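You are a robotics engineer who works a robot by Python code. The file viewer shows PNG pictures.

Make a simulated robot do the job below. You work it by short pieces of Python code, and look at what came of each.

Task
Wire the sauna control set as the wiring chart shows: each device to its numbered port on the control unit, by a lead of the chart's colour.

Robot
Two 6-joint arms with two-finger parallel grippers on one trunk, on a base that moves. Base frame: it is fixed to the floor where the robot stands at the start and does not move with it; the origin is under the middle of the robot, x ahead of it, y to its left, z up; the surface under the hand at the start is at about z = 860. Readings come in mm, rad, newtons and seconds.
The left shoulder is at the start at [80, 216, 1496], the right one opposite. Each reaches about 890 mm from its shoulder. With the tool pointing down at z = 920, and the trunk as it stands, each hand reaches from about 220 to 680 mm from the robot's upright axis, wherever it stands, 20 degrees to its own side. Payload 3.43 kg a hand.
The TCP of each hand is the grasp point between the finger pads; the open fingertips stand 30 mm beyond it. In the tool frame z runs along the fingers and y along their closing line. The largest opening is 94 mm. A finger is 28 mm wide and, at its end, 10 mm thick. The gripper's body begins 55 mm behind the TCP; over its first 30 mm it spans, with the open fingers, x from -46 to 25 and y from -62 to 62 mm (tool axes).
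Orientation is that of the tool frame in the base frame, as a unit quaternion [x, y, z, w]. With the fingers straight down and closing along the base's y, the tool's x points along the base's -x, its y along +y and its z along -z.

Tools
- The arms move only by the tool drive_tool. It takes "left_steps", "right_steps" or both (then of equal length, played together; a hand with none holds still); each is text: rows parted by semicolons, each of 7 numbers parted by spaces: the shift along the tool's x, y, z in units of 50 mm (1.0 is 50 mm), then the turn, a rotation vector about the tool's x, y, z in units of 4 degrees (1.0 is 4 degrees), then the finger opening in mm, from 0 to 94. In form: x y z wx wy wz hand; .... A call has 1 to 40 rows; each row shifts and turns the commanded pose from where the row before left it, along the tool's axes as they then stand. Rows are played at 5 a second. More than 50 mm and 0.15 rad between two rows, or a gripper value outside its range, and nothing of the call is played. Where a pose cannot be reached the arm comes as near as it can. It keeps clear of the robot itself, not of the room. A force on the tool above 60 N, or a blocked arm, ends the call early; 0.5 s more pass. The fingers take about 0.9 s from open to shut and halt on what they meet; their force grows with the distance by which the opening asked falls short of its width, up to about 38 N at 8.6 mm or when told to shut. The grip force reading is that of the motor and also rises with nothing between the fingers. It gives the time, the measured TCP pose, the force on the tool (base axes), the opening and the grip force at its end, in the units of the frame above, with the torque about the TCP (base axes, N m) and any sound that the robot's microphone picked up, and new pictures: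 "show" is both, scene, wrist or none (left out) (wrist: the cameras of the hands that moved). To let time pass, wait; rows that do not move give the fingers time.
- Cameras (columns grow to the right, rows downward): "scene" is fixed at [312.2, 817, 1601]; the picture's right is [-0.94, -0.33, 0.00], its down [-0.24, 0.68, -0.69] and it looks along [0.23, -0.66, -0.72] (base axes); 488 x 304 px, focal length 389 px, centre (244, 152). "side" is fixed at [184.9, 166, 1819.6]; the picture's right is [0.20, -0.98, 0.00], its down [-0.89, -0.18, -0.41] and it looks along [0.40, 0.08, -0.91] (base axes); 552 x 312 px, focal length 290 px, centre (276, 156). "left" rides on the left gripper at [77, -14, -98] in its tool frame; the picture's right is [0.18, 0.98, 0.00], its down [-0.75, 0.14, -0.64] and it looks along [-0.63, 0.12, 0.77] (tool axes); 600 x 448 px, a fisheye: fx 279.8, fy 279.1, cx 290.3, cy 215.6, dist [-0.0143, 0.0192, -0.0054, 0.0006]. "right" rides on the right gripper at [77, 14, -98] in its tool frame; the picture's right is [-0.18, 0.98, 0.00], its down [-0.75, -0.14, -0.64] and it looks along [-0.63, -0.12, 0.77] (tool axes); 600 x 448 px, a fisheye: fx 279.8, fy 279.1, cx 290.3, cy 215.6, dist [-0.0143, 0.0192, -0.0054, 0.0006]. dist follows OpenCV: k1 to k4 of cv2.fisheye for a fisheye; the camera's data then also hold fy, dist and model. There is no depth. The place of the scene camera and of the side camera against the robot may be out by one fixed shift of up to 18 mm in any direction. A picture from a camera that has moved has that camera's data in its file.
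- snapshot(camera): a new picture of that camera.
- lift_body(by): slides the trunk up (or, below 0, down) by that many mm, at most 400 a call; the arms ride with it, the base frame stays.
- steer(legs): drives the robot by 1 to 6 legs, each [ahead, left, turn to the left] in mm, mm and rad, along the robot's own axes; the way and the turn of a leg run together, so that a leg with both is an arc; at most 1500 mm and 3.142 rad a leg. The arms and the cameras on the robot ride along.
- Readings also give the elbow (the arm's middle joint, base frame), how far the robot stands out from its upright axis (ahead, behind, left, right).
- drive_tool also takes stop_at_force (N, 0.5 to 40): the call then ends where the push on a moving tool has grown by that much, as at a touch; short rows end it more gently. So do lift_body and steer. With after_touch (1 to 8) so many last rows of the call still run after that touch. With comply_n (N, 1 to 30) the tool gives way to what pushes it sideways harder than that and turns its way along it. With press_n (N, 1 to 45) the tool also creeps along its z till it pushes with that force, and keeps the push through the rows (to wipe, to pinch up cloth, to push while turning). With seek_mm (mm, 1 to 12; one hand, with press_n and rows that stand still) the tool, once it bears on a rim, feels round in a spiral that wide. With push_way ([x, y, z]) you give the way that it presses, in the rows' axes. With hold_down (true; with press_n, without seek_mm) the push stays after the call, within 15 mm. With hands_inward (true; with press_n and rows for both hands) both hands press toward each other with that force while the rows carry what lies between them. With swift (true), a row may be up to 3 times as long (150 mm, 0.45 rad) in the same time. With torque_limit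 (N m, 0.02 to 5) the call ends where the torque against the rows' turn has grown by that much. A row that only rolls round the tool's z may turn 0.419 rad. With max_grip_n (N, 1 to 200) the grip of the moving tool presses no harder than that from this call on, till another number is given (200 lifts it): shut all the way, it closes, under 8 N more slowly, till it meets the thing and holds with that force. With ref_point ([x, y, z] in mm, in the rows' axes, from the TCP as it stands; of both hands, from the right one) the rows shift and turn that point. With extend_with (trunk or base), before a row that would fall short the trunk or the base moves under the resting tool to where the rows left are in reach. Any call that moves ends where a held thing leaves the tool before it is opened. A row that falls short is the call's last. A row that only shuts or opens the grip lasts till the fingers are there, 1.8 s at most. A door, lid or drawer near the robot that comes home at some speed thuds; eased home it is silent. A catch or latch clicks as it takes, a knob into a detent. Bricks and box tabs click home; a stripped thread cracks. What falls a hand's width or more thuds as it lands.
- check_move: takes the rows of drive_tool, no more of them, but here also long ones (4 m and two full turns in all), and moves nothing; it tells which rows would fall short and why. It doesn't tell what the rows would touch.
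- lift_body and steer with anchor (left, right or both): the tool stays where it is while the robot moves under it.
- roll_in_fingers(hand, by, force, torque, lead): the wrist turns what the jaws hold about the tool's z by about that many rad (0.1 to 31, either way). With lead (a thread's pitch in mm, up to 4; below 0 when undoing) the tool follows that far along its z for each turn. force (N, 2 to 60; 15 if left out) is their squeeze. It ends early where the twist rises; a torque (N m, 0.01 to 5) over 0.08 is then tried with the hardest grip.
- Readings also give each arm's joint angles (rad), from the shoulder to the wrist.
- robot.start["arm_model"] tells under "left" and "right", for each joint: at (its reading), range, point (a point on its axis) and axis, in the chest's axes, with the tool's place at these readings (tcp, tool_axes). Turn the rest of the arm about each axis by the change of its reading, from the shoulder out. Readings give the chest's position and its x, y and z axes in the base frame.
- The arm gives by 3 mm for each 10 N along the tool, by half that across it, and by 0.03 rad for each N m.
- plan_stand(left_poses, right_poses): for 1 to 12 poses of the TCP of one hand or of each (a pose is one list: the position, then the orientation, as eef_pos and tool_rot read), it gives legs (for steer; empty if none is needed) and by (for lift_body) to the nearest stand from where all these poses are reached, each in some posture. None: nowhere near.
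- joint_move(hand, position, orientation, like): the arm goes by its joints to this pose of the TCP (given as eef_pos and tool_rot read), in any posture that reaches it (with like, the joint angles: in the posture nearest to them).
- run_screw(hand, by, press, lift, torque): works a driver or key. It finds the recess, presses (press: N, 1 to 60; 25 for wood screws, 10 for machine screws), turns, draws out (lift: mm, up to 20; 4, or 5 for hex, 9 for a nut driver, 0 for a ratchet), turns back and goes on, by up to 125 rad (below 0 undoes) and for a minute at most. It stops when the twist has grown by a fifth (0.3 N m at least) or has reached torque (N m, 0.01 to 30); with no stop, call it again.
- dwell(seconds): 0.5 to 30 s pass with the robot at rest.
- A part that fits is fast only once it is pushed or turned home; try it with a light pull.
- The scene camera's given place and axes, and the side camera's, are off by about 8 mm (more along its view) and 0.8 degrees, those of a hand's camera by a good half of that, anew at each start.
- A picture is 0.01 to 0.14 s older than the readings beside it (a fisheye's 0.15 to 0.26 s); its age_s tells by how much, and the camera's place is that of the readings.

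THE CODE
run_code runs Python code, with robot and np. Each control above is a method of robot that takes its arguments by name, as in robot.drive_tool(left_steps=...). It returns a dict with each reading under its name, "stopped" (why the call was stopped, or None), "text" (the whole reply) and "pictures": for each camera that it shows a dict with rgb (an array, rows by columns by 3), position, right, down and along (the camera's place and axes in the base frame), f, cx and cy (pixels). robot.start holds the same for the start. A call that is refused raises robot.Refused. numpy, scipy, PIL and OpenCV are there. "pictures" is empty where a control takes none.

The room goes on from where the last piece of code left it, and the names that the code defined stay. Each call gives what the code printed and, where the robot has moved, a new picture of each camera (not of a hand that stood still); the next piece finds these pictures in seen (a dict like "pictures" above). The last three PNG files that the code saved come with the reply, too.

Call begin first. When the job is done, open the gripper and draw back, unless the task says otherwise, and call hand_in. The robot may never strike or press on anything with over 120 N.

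Request:
begin()

```text
The code runs in /workdir/runs/start0.
clock: 0.0
left_eef_pos: [202.6, 246.7, 999.3]
left_tool_rot: [0.0, 1.0, 0.0, 0.0]
left_wrist_force: [-0.5, 0.6, 0.2]
left_wrist_torque: [-0.01, 0.0, -0.02]
left_width: 94.1
left_gripper_force: 0.1
left_joint angles: [0.243, -0.658, 0.0, 2.403, 0.0, -1.745, -0.243]
left_elbow: [-109.3, 168.1, 1187.1]
right_eef_pos: [522.1, 41.2, 1087.1]
right_tool_rot: [0.001, 1.0, 0.0, 0.0]
right_wrist_force: [0.7, -0.5, -0.3]
right_wrist_torque: [0.02, 0.01, 0.0]
right_width: 94.2
right_gripper_force: 0.1
right_joint angles: [-0.525, 0.501, 0.0, 1.496, 0.0, -1.997, 0.525]
right_elbow: [258.1, -109.4, 1194.2]
trunk travel left (down, up): [-827.0, 13.0]
robot x, y, heading: [2.0, -1.3, 0.001]
stands out: [575.0, 333.0, 308.0, 311.0]
chest position: [1.1, -0.1, 1495.8]
chest axes: [[1.0, 0.0, -0.0001], [0.0, 1.0, -0.0001], [0.0001, 0.0001, 1.0]]
at 0 s; pictures: scene, right, left, side
```

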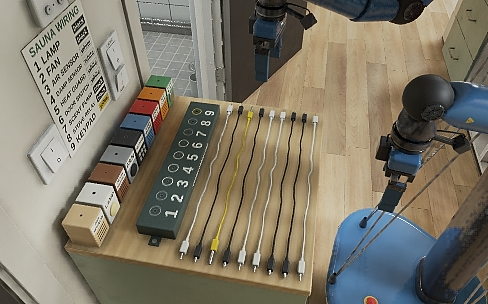

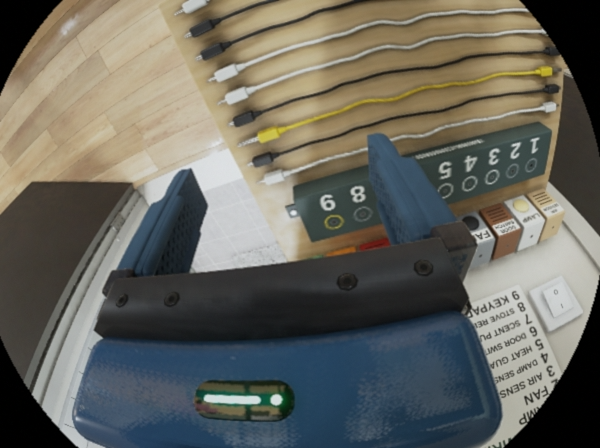

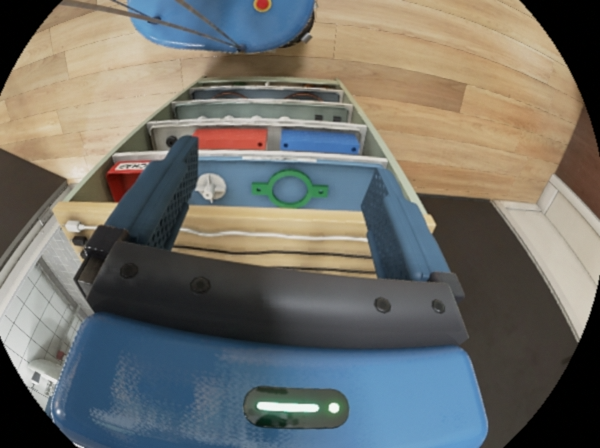

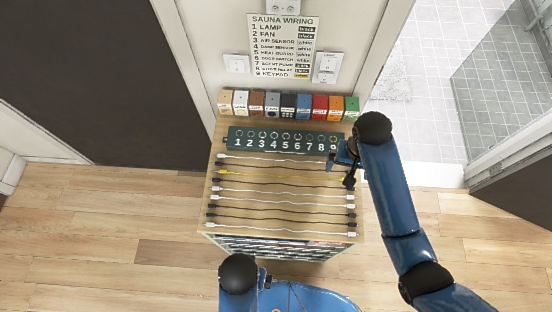

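```python
from PIL import Image
import cv2, json
print(robot.start.keys())
for k,p in robot.start['pictures'].items():
    print(k,{a:(b if a!='rgb' else b.shape) for a,b in p.items()})
print(robot.start['arm_model'])
def up(p,box,s,name):
    im=Image.fromarray(p['rgb']).crop(box)
    im=im.resize((int(im.width*s),int(im.height*s)),Image.LANCZOS); im.save(name)
P=robot.start['pictures']
up(P['side'],(190,0,380,250),5,'a.png')
up(P['scene'],(0,0,340,304),4,'b.png')
up(P['right'],(150,0,600,448),3,'c.png')
```

```text
dict_keys(['stopped', 'text', 'clock', 'left_eef_pos', 'left_tool_rot', 'left_wrist_force', 'left_wrist_torque', 'left_width', 'left_gripper_force', 'left_joint angles', 'left_elbow', 'right_eef_pos', 'right_tool_rot', 'right_wrist_force', 'right_wrist_torque', 'right_width', 'right_gripper_force', 'right_joint angles', 'right_elbow', 'trunk travel left (down, up)', 'robot x, y, heading', 'stands out', 'chest position', 'chest axes', 'pictures', 'arm_model'])
scene {'position': array([ 312.2,  817. , 1601. ]), 'right': array([-0.9444, -0.3287,  0.    ]), 'down': array([-0.2363,  0.679 , -0.695 ]), 'along': array([ 0.2285, -0.6564, -0.719 ]), 'f': 389.2, 'cx': 244.0, 'cy': 152.0, 'age_s': 0.048, 'rgb': (304, 488, 3)}
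right {'position': array([ 444.6,   56.7, 1184.2]), 'right': array([ 1.852e-01,  9.827e-01, -5.000e-04]), 'down': array([ 0.7541, -0.1418,  0.6412]), 'along': array([ 0.63  , -0.1192, -0.7674]), 'f': 279.8, 'cx': 290.3, 'cy': 215.6, 'fy': 279.1, 'dist': array([-0.0143,  0.0192, -0.0054,  0.0006]), 'model': 'fisheye', 'age_s': 0.238, 'rgb': (448, 600, 3)}
left {'position': array([ 126. ,  231.9, 1097.3]), 'right': array([-0.1846,  0.9828, -0.002 ]), 'down': array([0.7532, 0.1428, 0.642 ]), 'along': array([ 0.6314,  0.1171, -0.7666]), 'f': 279.8, 'cx': 290.3, 'cy': 215.6, 'fy': 279.1, 'dist': array([-0.0143,  0.0192, -0.0054,  0.0006]), 'model': 'fisheye', 'age_s': 0.193, 'rgb': (448, 600, 3)}
side {'position': array([ 184.9,  166. , 1819.6]), 'right': array([ 0.2002, -0.9797,  0.    ]), 'down': array([-0.8925, -0.1824, -0.4125]), 'along': array([ 0.4041,  0.0826, -0.911 ]), 'f': 290.3, 'cx': 276.0, 'cy': 156.0, 'age_s': 0.05, 'rgb': (312, 552, 3)}
{'left': {'at': [0.24347, -0.65869, 0.0, 2.40384, 0.0, -1.74498, -0.2433], 'range': [[-1.8675, 1.8675], [-1.15192, 2.16421], [0.0, 0.0], [0.03491, 2.56563], [-2.86234, 2.86234], [-2.00713, 2.00713], [-3.00197, 3.00197]], 'point': [[79.8, 215.5, 102.1], [79.8, 215.5, 0.2], [15.2, 199.5, -85.8], [-107.1, 169.2, -309.1], [-3.7, 194.8, -327.9], [202.7, 246.1, -290.4], [202.7, 246.1, -360.4]], 'axis': [[-0.0001, -0.0001, 1.0], [0.241, -0.9705, 0.0], [0.0, 0.0, 0.0], [0.241, -0.9705, 0.0], [-0.9558, -0.2373, -0.1735], [0.241, -0.9705, -0.0001], [-0.0002, -0.0001, 1.0]], 'slides': [False, False, False, False, False, False, False], 'tcp': [202.7, 246.1, -495.4], 'tool_axes': [[-1.0, -0.0001, -0.0002], [-0.0001, 1.0, 0.0001], [0.0002, 0.0001, -1.0]]}, 'right': {'at': [-0.52587, 0.50073, 0.0, 1.49627, 0.0, -1.99683, 0.52569], 'range': [[-1.8675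, 1.8675], [-1.15192, 2.16421], [0.0, 0.0], [0.03491, 2.56563], [-2.86234, 2.86234], [-2.00713, 2.00713], [-3.00197, 3.00197]], 'point': [[79.8, -215.7, 102.1], [79.8, -215.7, 0.2], [125.0, -189.5, -95.2], [258.4, -112.1, -299.9], [351.7, -58.0, -291.6], [521.7, 40.7, -202.3], [521.7, 40.7, -272.3]], 'axis': [[0.0001, 0.0001, -1.0], [0.5019, -0.8649, 0.0], [0.0, 0.0, 0.0], [0.5019, -0.8649, 0.0], [0.7875, 0.457, 0.4135], [0.5019, -0.8649, 0.0001], [0.0003, 0.0, -1.0]], 'slides': [False, False, False, False, False, False, False], 'tcp': [521.8, 40.7, -407.3], 'tool_axes': [[-1.0, 0.0, -0.0003], [0.0, 1.0, 0.0], [0.0003, 0.0, -1.0]]}}
at 0 s; pictures: a.png, b.png, c.png
```

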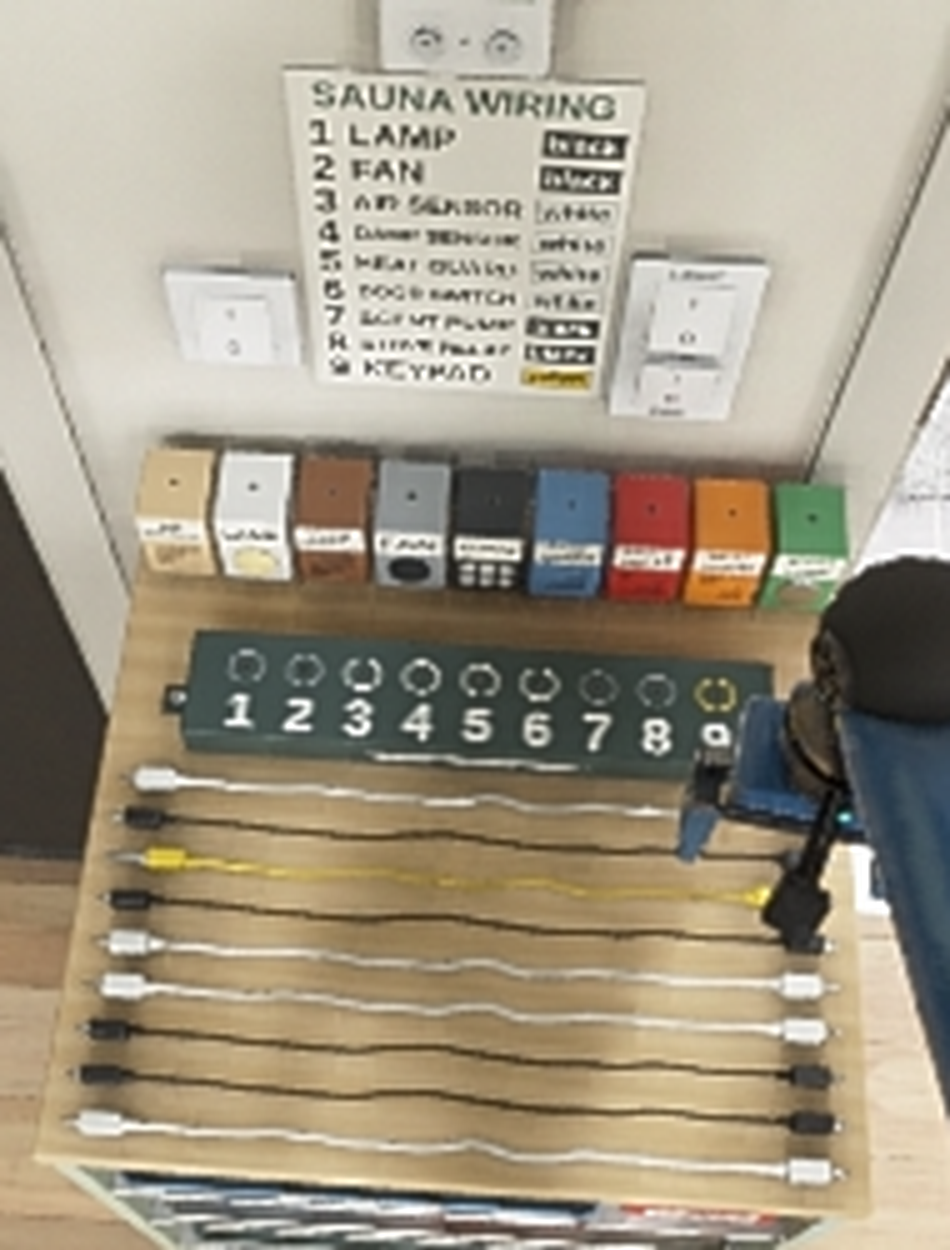

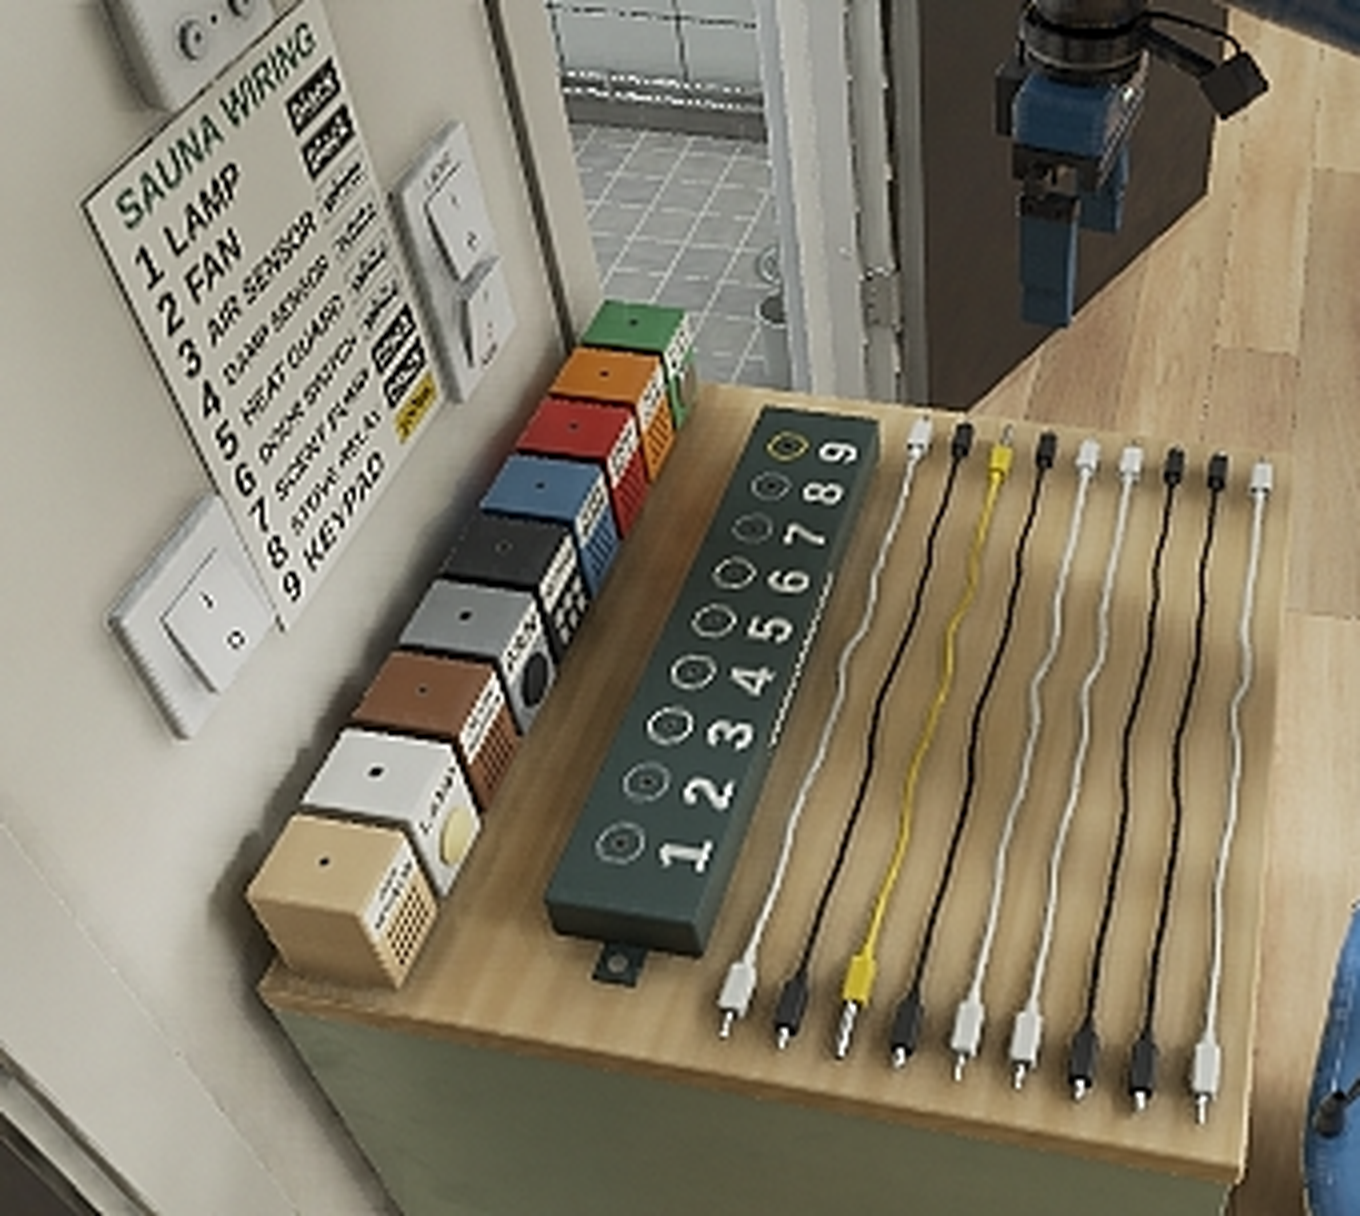

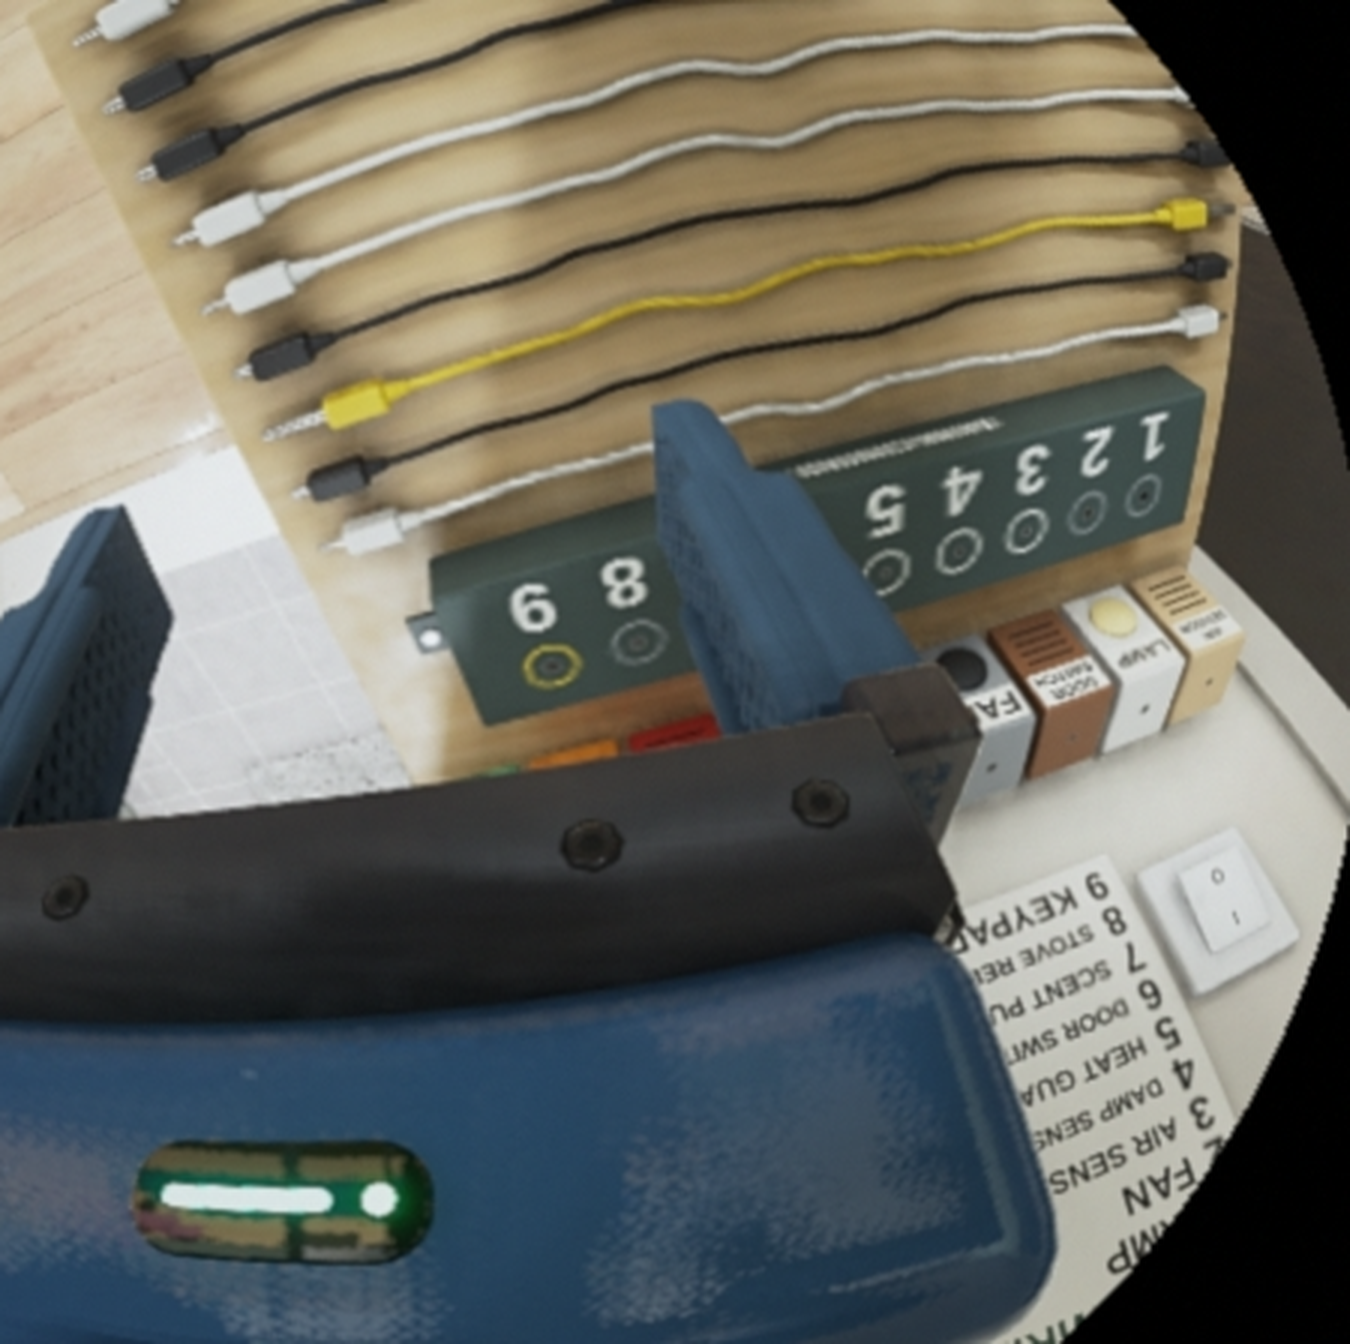

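```python
from scipy.spatial.transform import Rotation as Rot
np.set_printoptions(precision=1,suppress=True,linewidth=160)
def ray(p,uv):
    u,v=uv
    if p.get('model')=='fisheye':
        x=(u-p['cx'])/p['f']; y=(v-p['cy'])/p['fy']; td=np.hypot(x,y); k=p['dist']; t=td
        for _ in range(20):
            t2=t*t; t=td/(1+k[0]*t2+k[1]*t2**2+k[2]*t2**3+k[3]*t2**4)
        s=np.sin(t)/max(td,1e-9); d=np.array([x*s,y*s,np.cos(t)])
    else:
        d=np.array([(u-p['cx'])/p['f'],(v-p['cy'])/p['f'],1.])
    d=d[0]*np.array(p['right'])+d[1]*np.array(p['down'])+d[2]*np.array(p['along'])
    return np.array(p['position'],float),d/np.linalg.norm(d)
def proj(p,X):
    X=np.atleast_2d(np.array(X,float))-p['position']
    x=X@p['right'];y=X@p['down'];z=X@p['along']
    if p.get('model')=='fisheye':
        r=np.hypot(x,y);t=np.arctan2(r,z);k=p['dist'];t2=t*t
        td=t*(1+k[0]*t2+k[1]*t2**2+k[2]*t2**3+k[3]*t2**4);s=td/np.maximum(r,1e-9)
        return np.stack([p['cx']+p['f']*x*s,p['cy']+p['fy']*y*s],-1).squeeze()
    return np.stack([p['cx']+p['f']*x/z,p['cy']+p['f']*y/z],-1).squeeze()
def onz(p,uv,z):
    o,d=ray(p,uv); return o+d*(z-o[2])/d[2]
def tri(obs):
    A=np.zeros((3,3));b=np.zeros(3);rs=[ray(p,uv) for p,uv in obs]
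    for o,d in rs:
        M=np.eye(3)-np.outer(d,d);A+=M;b+=M@o
    X=np.linalg.solve(A,b)
    return X,np.array([np.linalg.norm(np.cross(X-o,d)) for o,d in rs])
sd=lambda u,v:(P['side'],(190+u/5-.5,v/5-.5))
sc=lambda u,v:(P['scene'],(u/4-.5,v/4-.5))
rr=lambda u,v:(P['right'],(150+u/3-.5,v/3-.5))
print('port1',tri([sd(246,665),sc(620,843),rr(1143,496)]))
print('port9',tri([sd(715,693),sc(787,445),rr(551,665)]))
print('air',tri([sd(174,482),sc(324,861),rr(1209,681)]))
print('fan',tri([sd(411,495),sc(465,615),rr(991,768)]))
print('green',tri([sd(812,517),sc(633,322)]))
print('w0L',tri([sd(155,779),sc(737,985),rr(1200,321)]))
print('w8L',tri([sd(100,1124),sc(1207,1066)]))
print('w8R',tri([sd(810,1171),sc(1262,476),rr(130,14)]))
print('w4R',tri([sd(803,986),sc(1088,455),rr(260,288)]))
print('chart BL',tri([sd(317,381),sc(283,628),rr(1107,857)]))
print('table corner near left',tri([sd(38,1155),sc(1243,1165)]))
def topview(p,z,x0,x1,y0,y1,s=2):
    # image: up=+x, left=+y
    xs=np.arange(x1,x0,-1/s);ys=np.arange(y1,y0,-1/s)
    X,Y=np.meshgrid(xs,ys,indexing='ij')
    uv=proj(p,np.stack([X.ravel(),Y.ravel(),np.full(X.size,z)],-1)).reshape(*X.shape,2).astype(np.float32)
    return cv2.remap(p['rgb'],uv[...,0],uv[...,1],cv2.INTER_CUBIC)
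Image.fromarray(topview(P['scene'],865,250,800,-50,600)).save('a.png')
```

```text
port1 (array([662.5, 403.4, 887.5]), array([1. , 4.9, 5.8]))
port9 (array([710.1,  66.1, 892.4]), array([3.6, 6.8, 4.3]))
air (array([781.3, 487.2, 926.8]), array([3. , 5.9, 7.9]))
fan (array([806.5, 311.8, 929.2]), array([2.7, 6.2, 6.1]))
green (array([850.6,  16.8, 931.7]), array([5.8, 5.8]))
w0L (array([572.4, 449.5, 860.2]), array([1.5, 5.1, 5.6]))
w8L (array([326.7, 415.2, 867.6]), array([1.8, 1.8]))
w8R (array([393.8, -40.9, 867.7]), array([6.3, 4.2, 3. ]))
w4R (array([515.1, -22.1, 868.8]), array([6.1, 5.7, 2.2]))
chart BL (array([854.1, 392.5, 981.7]), array([4.5, 7.1, 7.2]))
table corner near left (array([299.5, 453.1, 853. ]), array([0.1, 0.1]))
at 0 s; pictures: a.png
```

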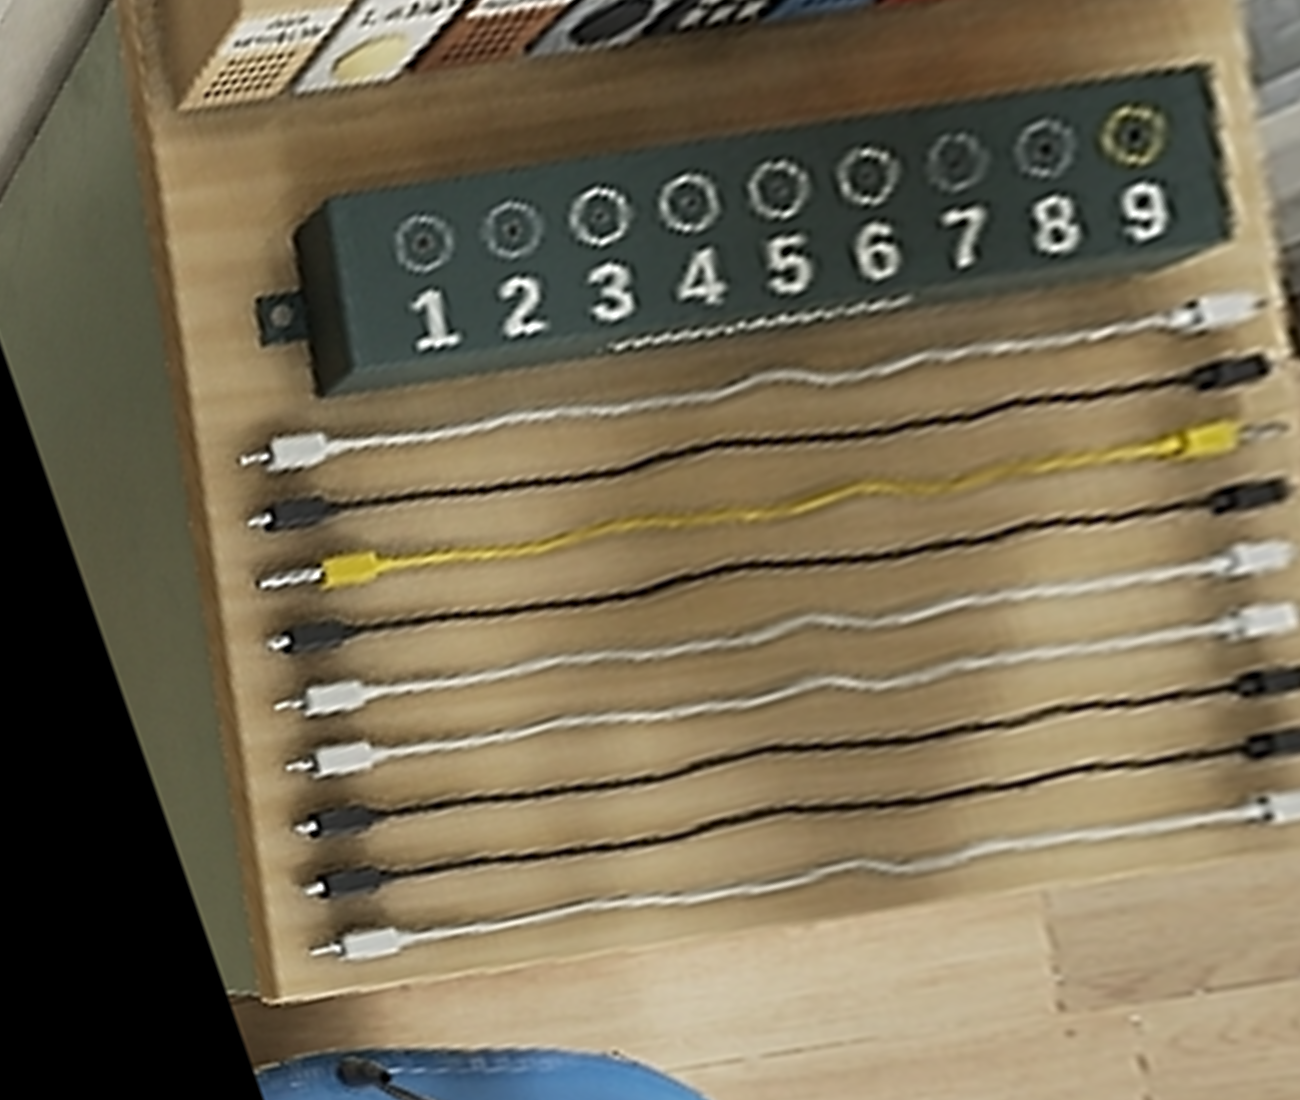

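```python
AM=robot.start['arm_model']
def fk(h,q,full=False):
    m=AM[h];R=np.eye(3);t=np.zeros(3);pts=[]
    for i in range(7):
        a=np.array(m['axis'][i]);p=np.array(m['point'][i]);pts.append(R@p+t)
        if np.linalg.norm(a)<.5: continue
        Ri=Rot.from_rotvec(a/np.linalg.norm(a)*(q[i]-m['at'][i])).as_matrix()
        t=t+R@(p-Ri@p);R=R@Ri
    T=R@np.array(m['tcp'])+t;Rt=R@np.array(m['tool_axes']).T
    return (T,Rt,np.array(pts)) if full else (T,Rt)
for h in('left','right'):
    T,Rt,pts=fk(h,robot.start[h+'_joint angles'],True);print(T,pts)
    print(np.linalg.norm(pts[3]-pts[1]),np.linalg.norm(pts[5]-pts[3]))
up(P['side'],(180,200,400,312),5,'a.png')
up(P['scene'],(290,60,488,304),4,'b.png')
up(P['left'],(100,0,400,150),4,'c.png')
```

```text
[ 202.9  246.1 -495.6] [[  79.8  215.5  102.1]
 [  79.8  215.5    0.2]
 [  15.3  199.5  -85.8]
 [-106.9  169.3 -309.2]
 [  -3.5  194.9 -328. ]
 [ 202.9  246.1 -290.6]
 [ 202.9  246.1 -360.6]]
364.3374671921624 319.7488702091065
[ 522.1   40.3 -407.2] [[  79.8 -215.7  102.1]
 [  79.8 -215.7    0.2]
 [ 125.  -189.5  -95.2]
 [ 258.6 -112.2 -299.8]
 [ 351.9  -58.2 -291.5]
 [ 522.    40.4 -202.2]
 [ 522.    40.4 -272.2]]
364.26766257794554 319.68811363577487
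at 0 s; pictures: a.png, b.png, c.png
```

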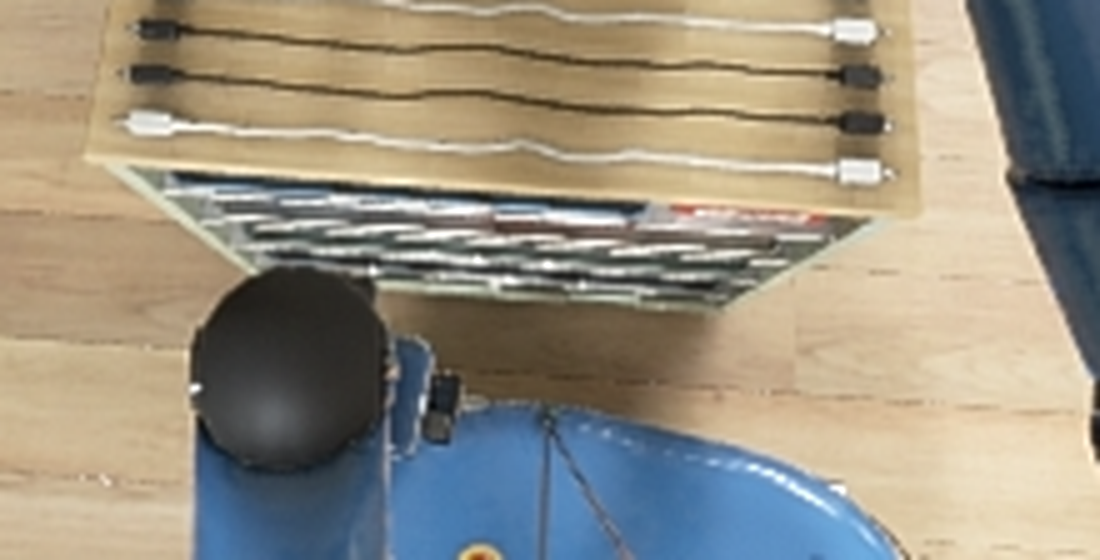

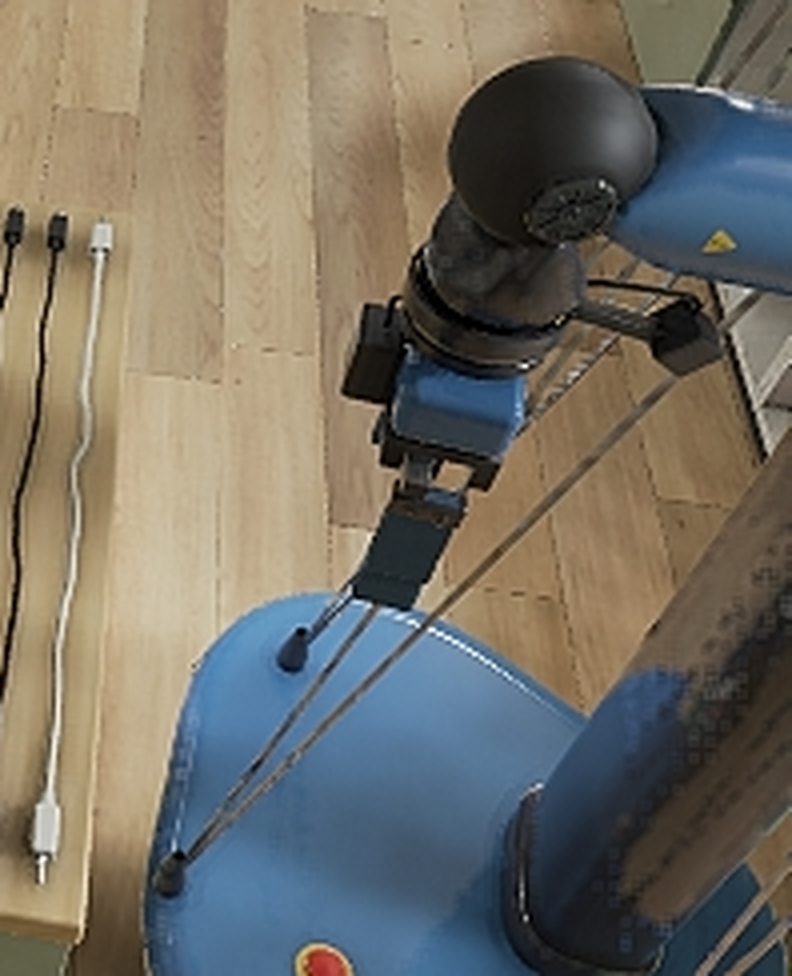

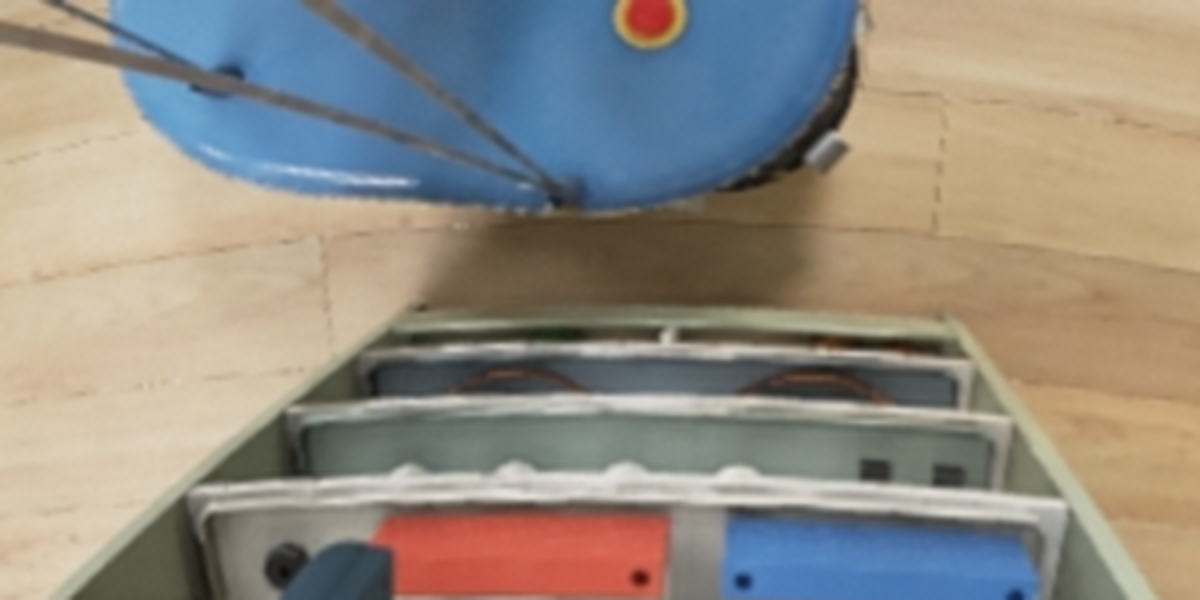

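```python
print(tri([(P['side'],(180+548/5,200+418/5)),(P['scene'],(290+170/4,60+878/4)),(P['left'],(100+565/4,195/4))]))
print(onz(P['left'],(100+415/4,308/4),0),onz(P['left'],(100+950/4,315/4),0),onz(P['side'],(180+722/5,200+310/5),0))
TH=np.radians(8.3)
U=np.array([np.cos(TH),np.sin(TH),0]);V=np.array([-np.sin(TH),np.cos(TH),0]);Z=np.array([0,0,1.])
def W(u,v,z): return u*U+v*V+z*Z
def T_(X): X=np.array(X);return np.stack([X@U,X@V,X@Z],-1)
for X in [(662.5,403.4,887.5),(710,66,892),(781,487,927),(850,17,931),(572,449,860),(327,415,867),(394,-41,867),(854,392,981),(299.5,453,853)]: print(T_(X))
from scipy.optimize import least_squares
def ikall(h,pos,R,chest,heading):
    # analytic IK; returns list of (q, margin)
    Rc=Rot.from_euler('z',heading).as_matrix()
    p=Rc.T@(np.array(pos)-chest);Rl=Rc.T@R
    m=AM[h];wc=p-205*Rl[:,2];sh=np.array(m['point'][1]);d=wc-sh
    out=[]
    lo=np.array(m['range'])[:,0];hi=np.array(m['range'])[:,1]
    yaw=np.arctan2(d[1],d[0]);q0=yaw if h=='left' else -yaw
    def f(x):
        q=[q0,x[0],0,x[1],0,0,0];return (fk(h,q,True)[2][5]-wc)
    r=least_squares(f,[0.3,1.4])
    if np.linalg.norm(r.fun)>1.5: return []
    q=np.array([q0,r.x[0],0,r.x[1],0,0,0.])
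    for s in ([0,-1.2,0],[1.5,-1.2,-1.5],[-1.5,-1.2,1.5],[0,1.2,0],[1.5,1.2,1.5],[-1.5,1.2,-1.5]):
        def g(x):
            qq=q.copy();qq[4:]=x;return Rot.from_matrix(fk(h,qq)[1].T@Rl).as_rotvec()
        rr_=least_squares(g,s)
        if np.linalg.norm(rr_.fun)<1e-3:
            qq=q.copy();qq[4:]=(rr_.x+np.pi)%(2*np.pi)-np.pi
            if not any(np.abs(qq-o[0]).max()<.01 for o in out):
                idx=[0,1,3,4,5,6];out.append((qq,np.minimum(qq-lo,hi-qq)[idx].min()))
    return out
def Rzx(z,x):
    z=np.array(z,float);z/=np.linalg.norm(z);x=np.array(x,float);x-=z*(x@z);x/=np.linalg.norm(x)
    return np.stack([x,np.cross(z,x),z],1)
def show(o): return ' | '.join(' '.join('%.2f'%a for a in q[[0,1,3,4,5,6]])+' m=%.2f'%m for q,m in o)
e=np.radians(35)
for zc in (1496,1350):
  chest=W(40,133,zc);print('chest',zc)
  for h in('left','right'):
    for (u,v) in[(630,370),(385,370)]:
        R=Rzx(V*np.cos(e)-Z*np.sin(e),Z);print(h,'pickL',u,show(ikall(h,W(u,v,867)-R[:,2]*20,R,chest,TH)))
    for (u,v,z) in[(843,370,955),(843,130,955),(712,300,915),(712,-40,915)]:
        R=Rzx(U*np.sin(e)-Z*np.cos(e),-U);print(h,'ins',u,v,show(ikall(h,W(u,v,z)-R[:,2]*20,R,chest,TH)))
```

```text
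(array([221.2, 107.2, 280.1]), array([6.9, 2.1, 5. ]))
[389.8 -68.6   0. ] [312.4 451.3   0. ] [376.2 -86.5   0. ]
[713.8 303.5 887.5]
[712.1 -37.2 892. ]
[843.1 369.2 927. ]
[ 843.6 -105.9  931. ]
[630.8 361.7 860. ]
[383.5 363.4 867. ]
[384.  -97.4 867. ]
[901.6 264.6 981. ]
[361.8 405.  853. ]
chest 1496
left pickL 630 
left pickL 385 -0.55 -0.04 1.29 -0.80 -1.80 -0.98 m=0.21 | -0.55 -0.04 1.29 2.34 1.80 2.17 m=0.21
left ins 843 370 
left ins 843 130 
left ins 712 300 -0.10 0.33 1.15 -0.08 -0.87 0.14 m=1.11 | -0.10 0.33 1.15 3.06 0.87 -3.01 m=-0.20
left ins 712 -40 
right pickL 630 
right pickL 385 -0.79 0.16 1.05 1.05 -0.72 1.70 m=1.01 | -0.79 0.16 1.05 -2.09 0.72 -1.44 m=0.78
right ins 843 370 
right ins 843 130 
right ins 712 300 
right ins 712 -40 -0.09 0.33 1.15 -0.07 -0.87 0.12 m=1.11 | -0.09 0.33 1.15 3.07 0.87 -3.02 m=-0.21
chest 1350
left pickL 630 -0.31 0.56 0.92 -0.92 -1.77 -1.31 m=0.24 | -0.31 0.56 0.92 2.22 1.77 1.83 m=0.24
left pickL 385 -0.55 -0.12 1.84 -0.94 -2.10 -1.36 m=-0.10 | -0.55 -0.12 1.84 2.20 2.10 1.78 m=-0.10
left ins 843 370 0.04 0.76 1.01 0.02 -1.16 -0.04 m=0.85 | 0.04 0.76 1.01 -3.12 1.16 3.10 m=-0.26
left ins 843 130 -0.35 0.94 0.66 -0.23 -1.03 0.41 m=0.63 | -0.35 0.94 0.66 2.91 1.03 -2.73 m=-0.05
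left ins 712 300 -0.10 0.34 1.59 -0.06 -1.33 0.10 m=0.68 | -0.10 0.34 1.59 3.08 1.33 -3.04 m=-0.22
left ins 712 -40 -0.70 0.80 0.81 -0.42 -1.15 0.78 m=0.77 | -0.70 0.80 0.81 2.73 1.15 -2.36 m=0.14
right pickL 630 -0.48 0.78 0.51 1.02 -1.02 1.61 m=0.48 | -0.48 0.78 0.51 -2.12 1.02 -1.53 m=0.48
right pickL 385 -0.79 0.06 1.65 0.73 -1.05 2.21 m=0.80 | -0.79 0.06 1.65 -2.41 1.05 -0.94 m=0.45
right ins 843 370 
right ins 843 130 -0.34 0.93 0.69 -0.23 -1.04 0.40 m=0.65 | -0.34 0.93 0.69 2.92 1.04 -2.74 m=-0.05
right ins 712 300 -0.69 0.78 0.84 -0.41 -1.16 0.77 m=0.81 | -0.69 0.78 0.84 2.73 1.16 -2.38 m=0.13
right ins 712 -40 -0.09 0.34 1.60 -0.05 -1.33 0.09 m=0.68 | -0.09 0.34 1.60 3.09 1.33 -3.05 m=-0.22
at 0 s; pictures: none, as the robot has not moved
```

```python
r=robot.steer(legs=[[0,0,float(TH)],[35,133,0]])
print(r['text'])
```

```text
clock: 2.1
left_eef_pos: [181.1, 405.3, 1000.7]
left_tool_rot: [-0.072, 0.997, 0.001, 0.0]
left_wrist_force: [0.5, -0.3, 0.3]
left_wrist_torque: [0.05, 0.0, -0.02]
left_width: 94.1
left_gripper_force: 0.0
left_joint angles: [0.243, -0.658, 0.0, 2.403, 0.0, -1.745, -0.243]
left_elbow: [-115.0, 291.1, 1184.9]
right_eef_pos: [525.6, 247.7, 1088.0]
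right_tool_rot: [-0.072, 0.997, 0.002, 0.001]
right_wrist_force: [0.1, -0.5, 0.4]
right_wrist_torque: [0.0, 0.0, 0.01]
right_width: 94.2
right_gripper_force: 0.0
right_joint angles: [-0.525, 0.501, 0.0, 1.496, 0.0, -1.997, 0.525]
right_elbow: [288.5, 60.7, 1195.3]
trunk travel left (down, up): [-827.0, 13.0]
robot x, y, heading: [14.2, 133.2, 0.144]
stands out: [574.0, 362.0, 326.0, 359.0]
chest position: [13.3, 131.5, 1495.0]
chest axes: [[0.9898, 0.1425, 0.0011], [-0.1425, 0.9898, 0.0037], [-0.0006, -0.0038, 1.0]]
at 2 s; pictures: scene, right, left, side
```

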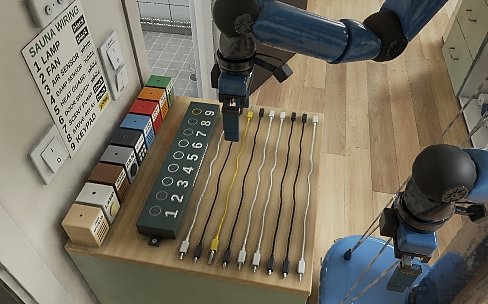

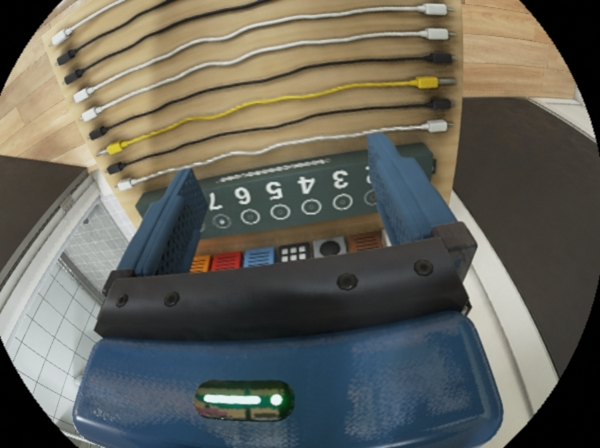

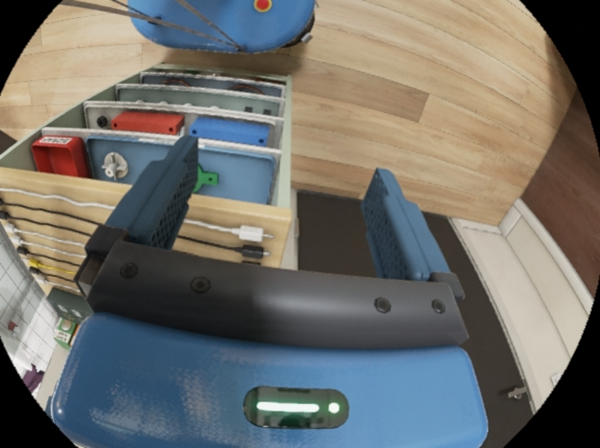

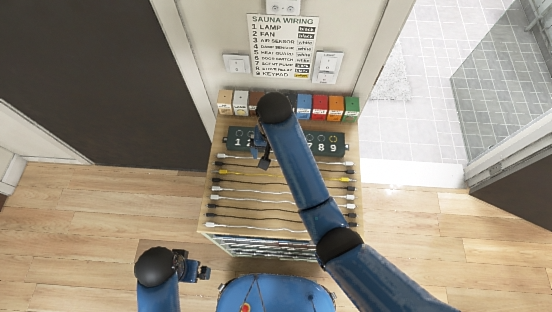

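```python
S={'r':r}
print(repr(r['right_eef_pos']),repr(r['right_tool_rot']))
def pose(h,r=None):
    r=r or S['r'];return np.array(r[h+'_eef_pos'],float),Rot.from_quat(r[h+'_tool_rot']).as_matrix()
WID={'left':94,'right':94}
def seg(p0,R0,p1,R1,w,step=30,astep=0.12,n=None):
    rv=Rot.from_matrix(R0.T@R1).as_rotvec()
    if n is None: n=max(1,int(np.ceil(max(np.linalg.norm(p1-p0)/step,np.linalg.norm(rv)/astep))))
    rows=[];R=R0.copy()
    for i in range(n):
        d=R.T@((p1-p0)/n);rows.append([*(d/50),*(np.degrees(rv/n)/4),w]);R=R@Rot.from_rotvec(rv/n).as_matrix()
    return rows
def txt(rows): return '; '.join(' '.join('%.5f'%a for a in r) for r in rows)
def path(h,wps,step=30,astep=0.12,start=None):
    p,R=start or pose(h);rows=[];w=WID[h]
    for wp in wps:
        p1=np.array(wp[0],float) if wp[0] is not None else p;R1=wp[1] if len(wp)>1 and wp[1] is not None else R
        if len(wp)>2: w=wp[2]
        rows+=seg(p,R,p1,R1,w,step,astep);p,R=p1,R1
    return rows
def brief(r,hs=('left','right')):
    for h in hs:
        p,R=pose(h,r);print(' ',h,'uvz',T_(p),'z',np.round(T_(R[:,2]),3).tolist(),'F',T_(np.array(r[h+'_wrist_force'])),'w',r[h+'_width'],r[h+'_gripper_force'],'q',np.round(r[h+'_joint angles'],2)[[0,1,3,4,5,6]].tolist())
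    if r['stopped']: print('  STOPPED:',r['stopped'])
    ex=[l for l in r['text'].split('\n') if not l.startswith(('left_','right_','clock','trunk travel','robot x','stands out','chest ','at '))]
    if ex: print('  ',ex)
def run(h,rows,quiet=False,**kw):
    for i in range(0,len(rows),40):
        r=robot.drive_tool(**{h+'_steps':txt(rows[i:i+40])},**kw);S['r']=r;WID[h]=rows[i:i+40][-1][6]
        if r['stopped']: break
    if not quiet or r['stopped']: brief(r,(h,))
    return r
def go(h,wps,step=30,astep=0.12,quiet=False,**kw): return run(h,path(h,wps,step,astep),quiet,**kw)
def chk(h,wps):
    r=robot.check_move(**{h+'_steps':txt(path(h,wps,300,0.8))});return r['text']
def Rins(tilt,yaw=0):
    t=np.radians(tilt);y=np.radians(yaw);f=U*np.cos(y)+V*np.sin(y)
    return Rzx(f*np.sin(t)-Z*np.cos(t),-f*np.cos(t)-Z*np.sin(t))
r=robot.lift_body(by=-60);S['r']=r;brief(r)
print(chk('right',[(W(700,60,1000),Rins(10))]))
```

```text
[525.6, 247.7, 1088.0] [-0.072, 0.997, 0.002, 0.001]
  left uvz [238.7 377.7 941.1] z [0.0, 0.0, -1.0] F [-0.2 -0.1  0.6] w 94.1 0.1 q [0.24, -0.66, 2.4, 0.0, -1.74, -0.24]
  right uvz [ 556.6  171.6 1028.4] z [0.0, 0.0, -1.0] F [-0.2 -0.8  0.4] w 94.2 0.0 q [-0.52, 0.5, 1.5, 0.0, -2.0, 0.52]
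every row is in reach
at 3 s; pictures: scene, right, left, side
```

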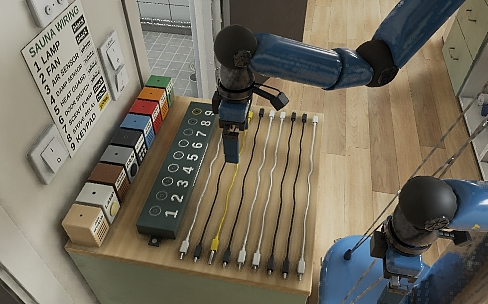

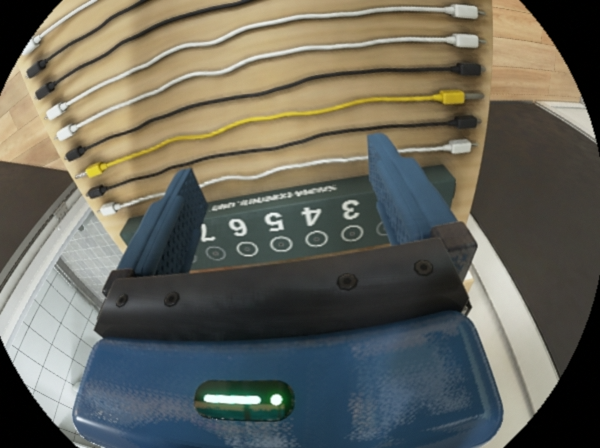

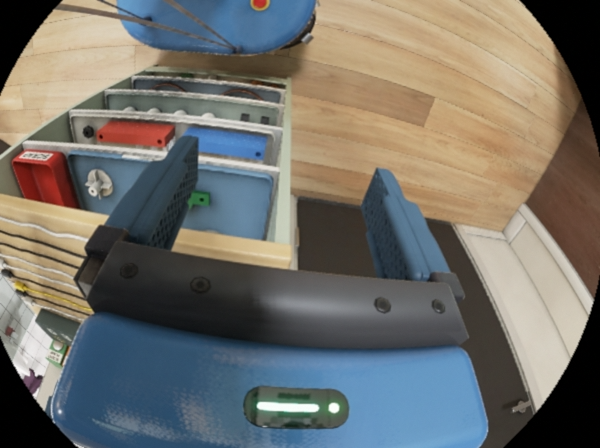

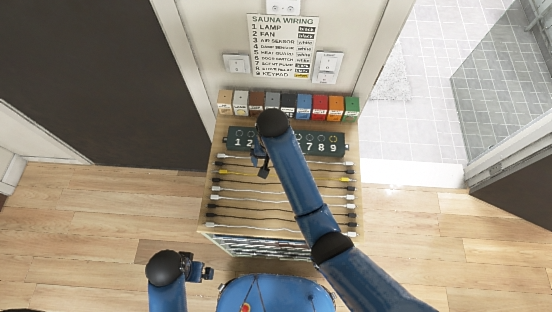

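```python
LOG=[]
def snap(h,store=True):
    r=robot.snapshot(camera=h);p=r['pictures'][h];p['hand']=h
    p['tcp'],p['R']=pose(h,r if h+'_eef_pos' in r else None)
    if store: LOG.append(p)
    return p
def flip(p): return p['rgb'][::-1,::-1]
def sheet(ims,cols,name='a.png'):
    ims=[np.array(i) for i in ims];H=max(i.shape[0] for i in ims);Wd=max(i.shape[1] for i in ims);rows=-(-len(ims)//cols)
    out=np.zeros((H*rows,Wd*cols,3),np.uint8)
    for k,i in enumerate(ims): out[k//cols*H:k//cols*H+i.shape[0],k%cols*Wd:k%cols*Wd+i.shape[1]]=i
    Image.fromarray(out).save(name)
r=robot.snapshot(camera='right');print(r.keys())
ps=[]
for (u,v,z,t) in[(720,130,990,10),(720,0,990,10),(760,-70,1000,30),(760,60,1000,30)]:
    go('right',[(W(u,v,z),Rins(t))]);robot.dwell(seconds=0.5);ps.append(snap('right'))
sheet([flip(p) for p in ps],2)
```

```text
dict_keys(['stopped', 'text', 'taken', 'pictures'])
  right uvz [721.4 131.1 989.1] z [0.172, -0.002, -0.985] F [ 0.1  0.3 -0.3] w 94.2 0.0 q [-0.36, 0.83, 0.78, -0.06, -1.45, 0.36]
   ["right joints allow a turn about the tool's z of: [2.618, -3.316]"]
  right uvz [720.    0.5 988.3] z [0.174, -0.001, -0.985] F [-0.  -0.7  0.5] w 94.2 0.0 q [-0.15, 0.68, 1.05, -0.03, -1.56, 0.14]
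   ["right joints allow a turn about the tool's z of: [2.793, -3.142]"]
  right uvz [ 759.7  -70.6 1000.9] z [0.502, 0.004, -0.865] F [ 0.   0.9 -0.7] w 94.2 0.1 q [-0.02, 0.56, 1.22, -0.01, -1.26, 0.02]
   ["right joints allow a turn about the tool's z of: [2.967, -2.967]"]
  right uvz [ 761.5   60.6 1001.3] z [0.502, -0.002, -0.865] F [1.  0.9 0.3] w 94.2 0.0 q [-0.26, 0.63, 1.1, -0.14, -1.22, 0.28]
   ["right joints allow a turn about the tool's z of: [2.618, -3.142]"]
at 11 s; pictures: scene, right, side, a.png
```

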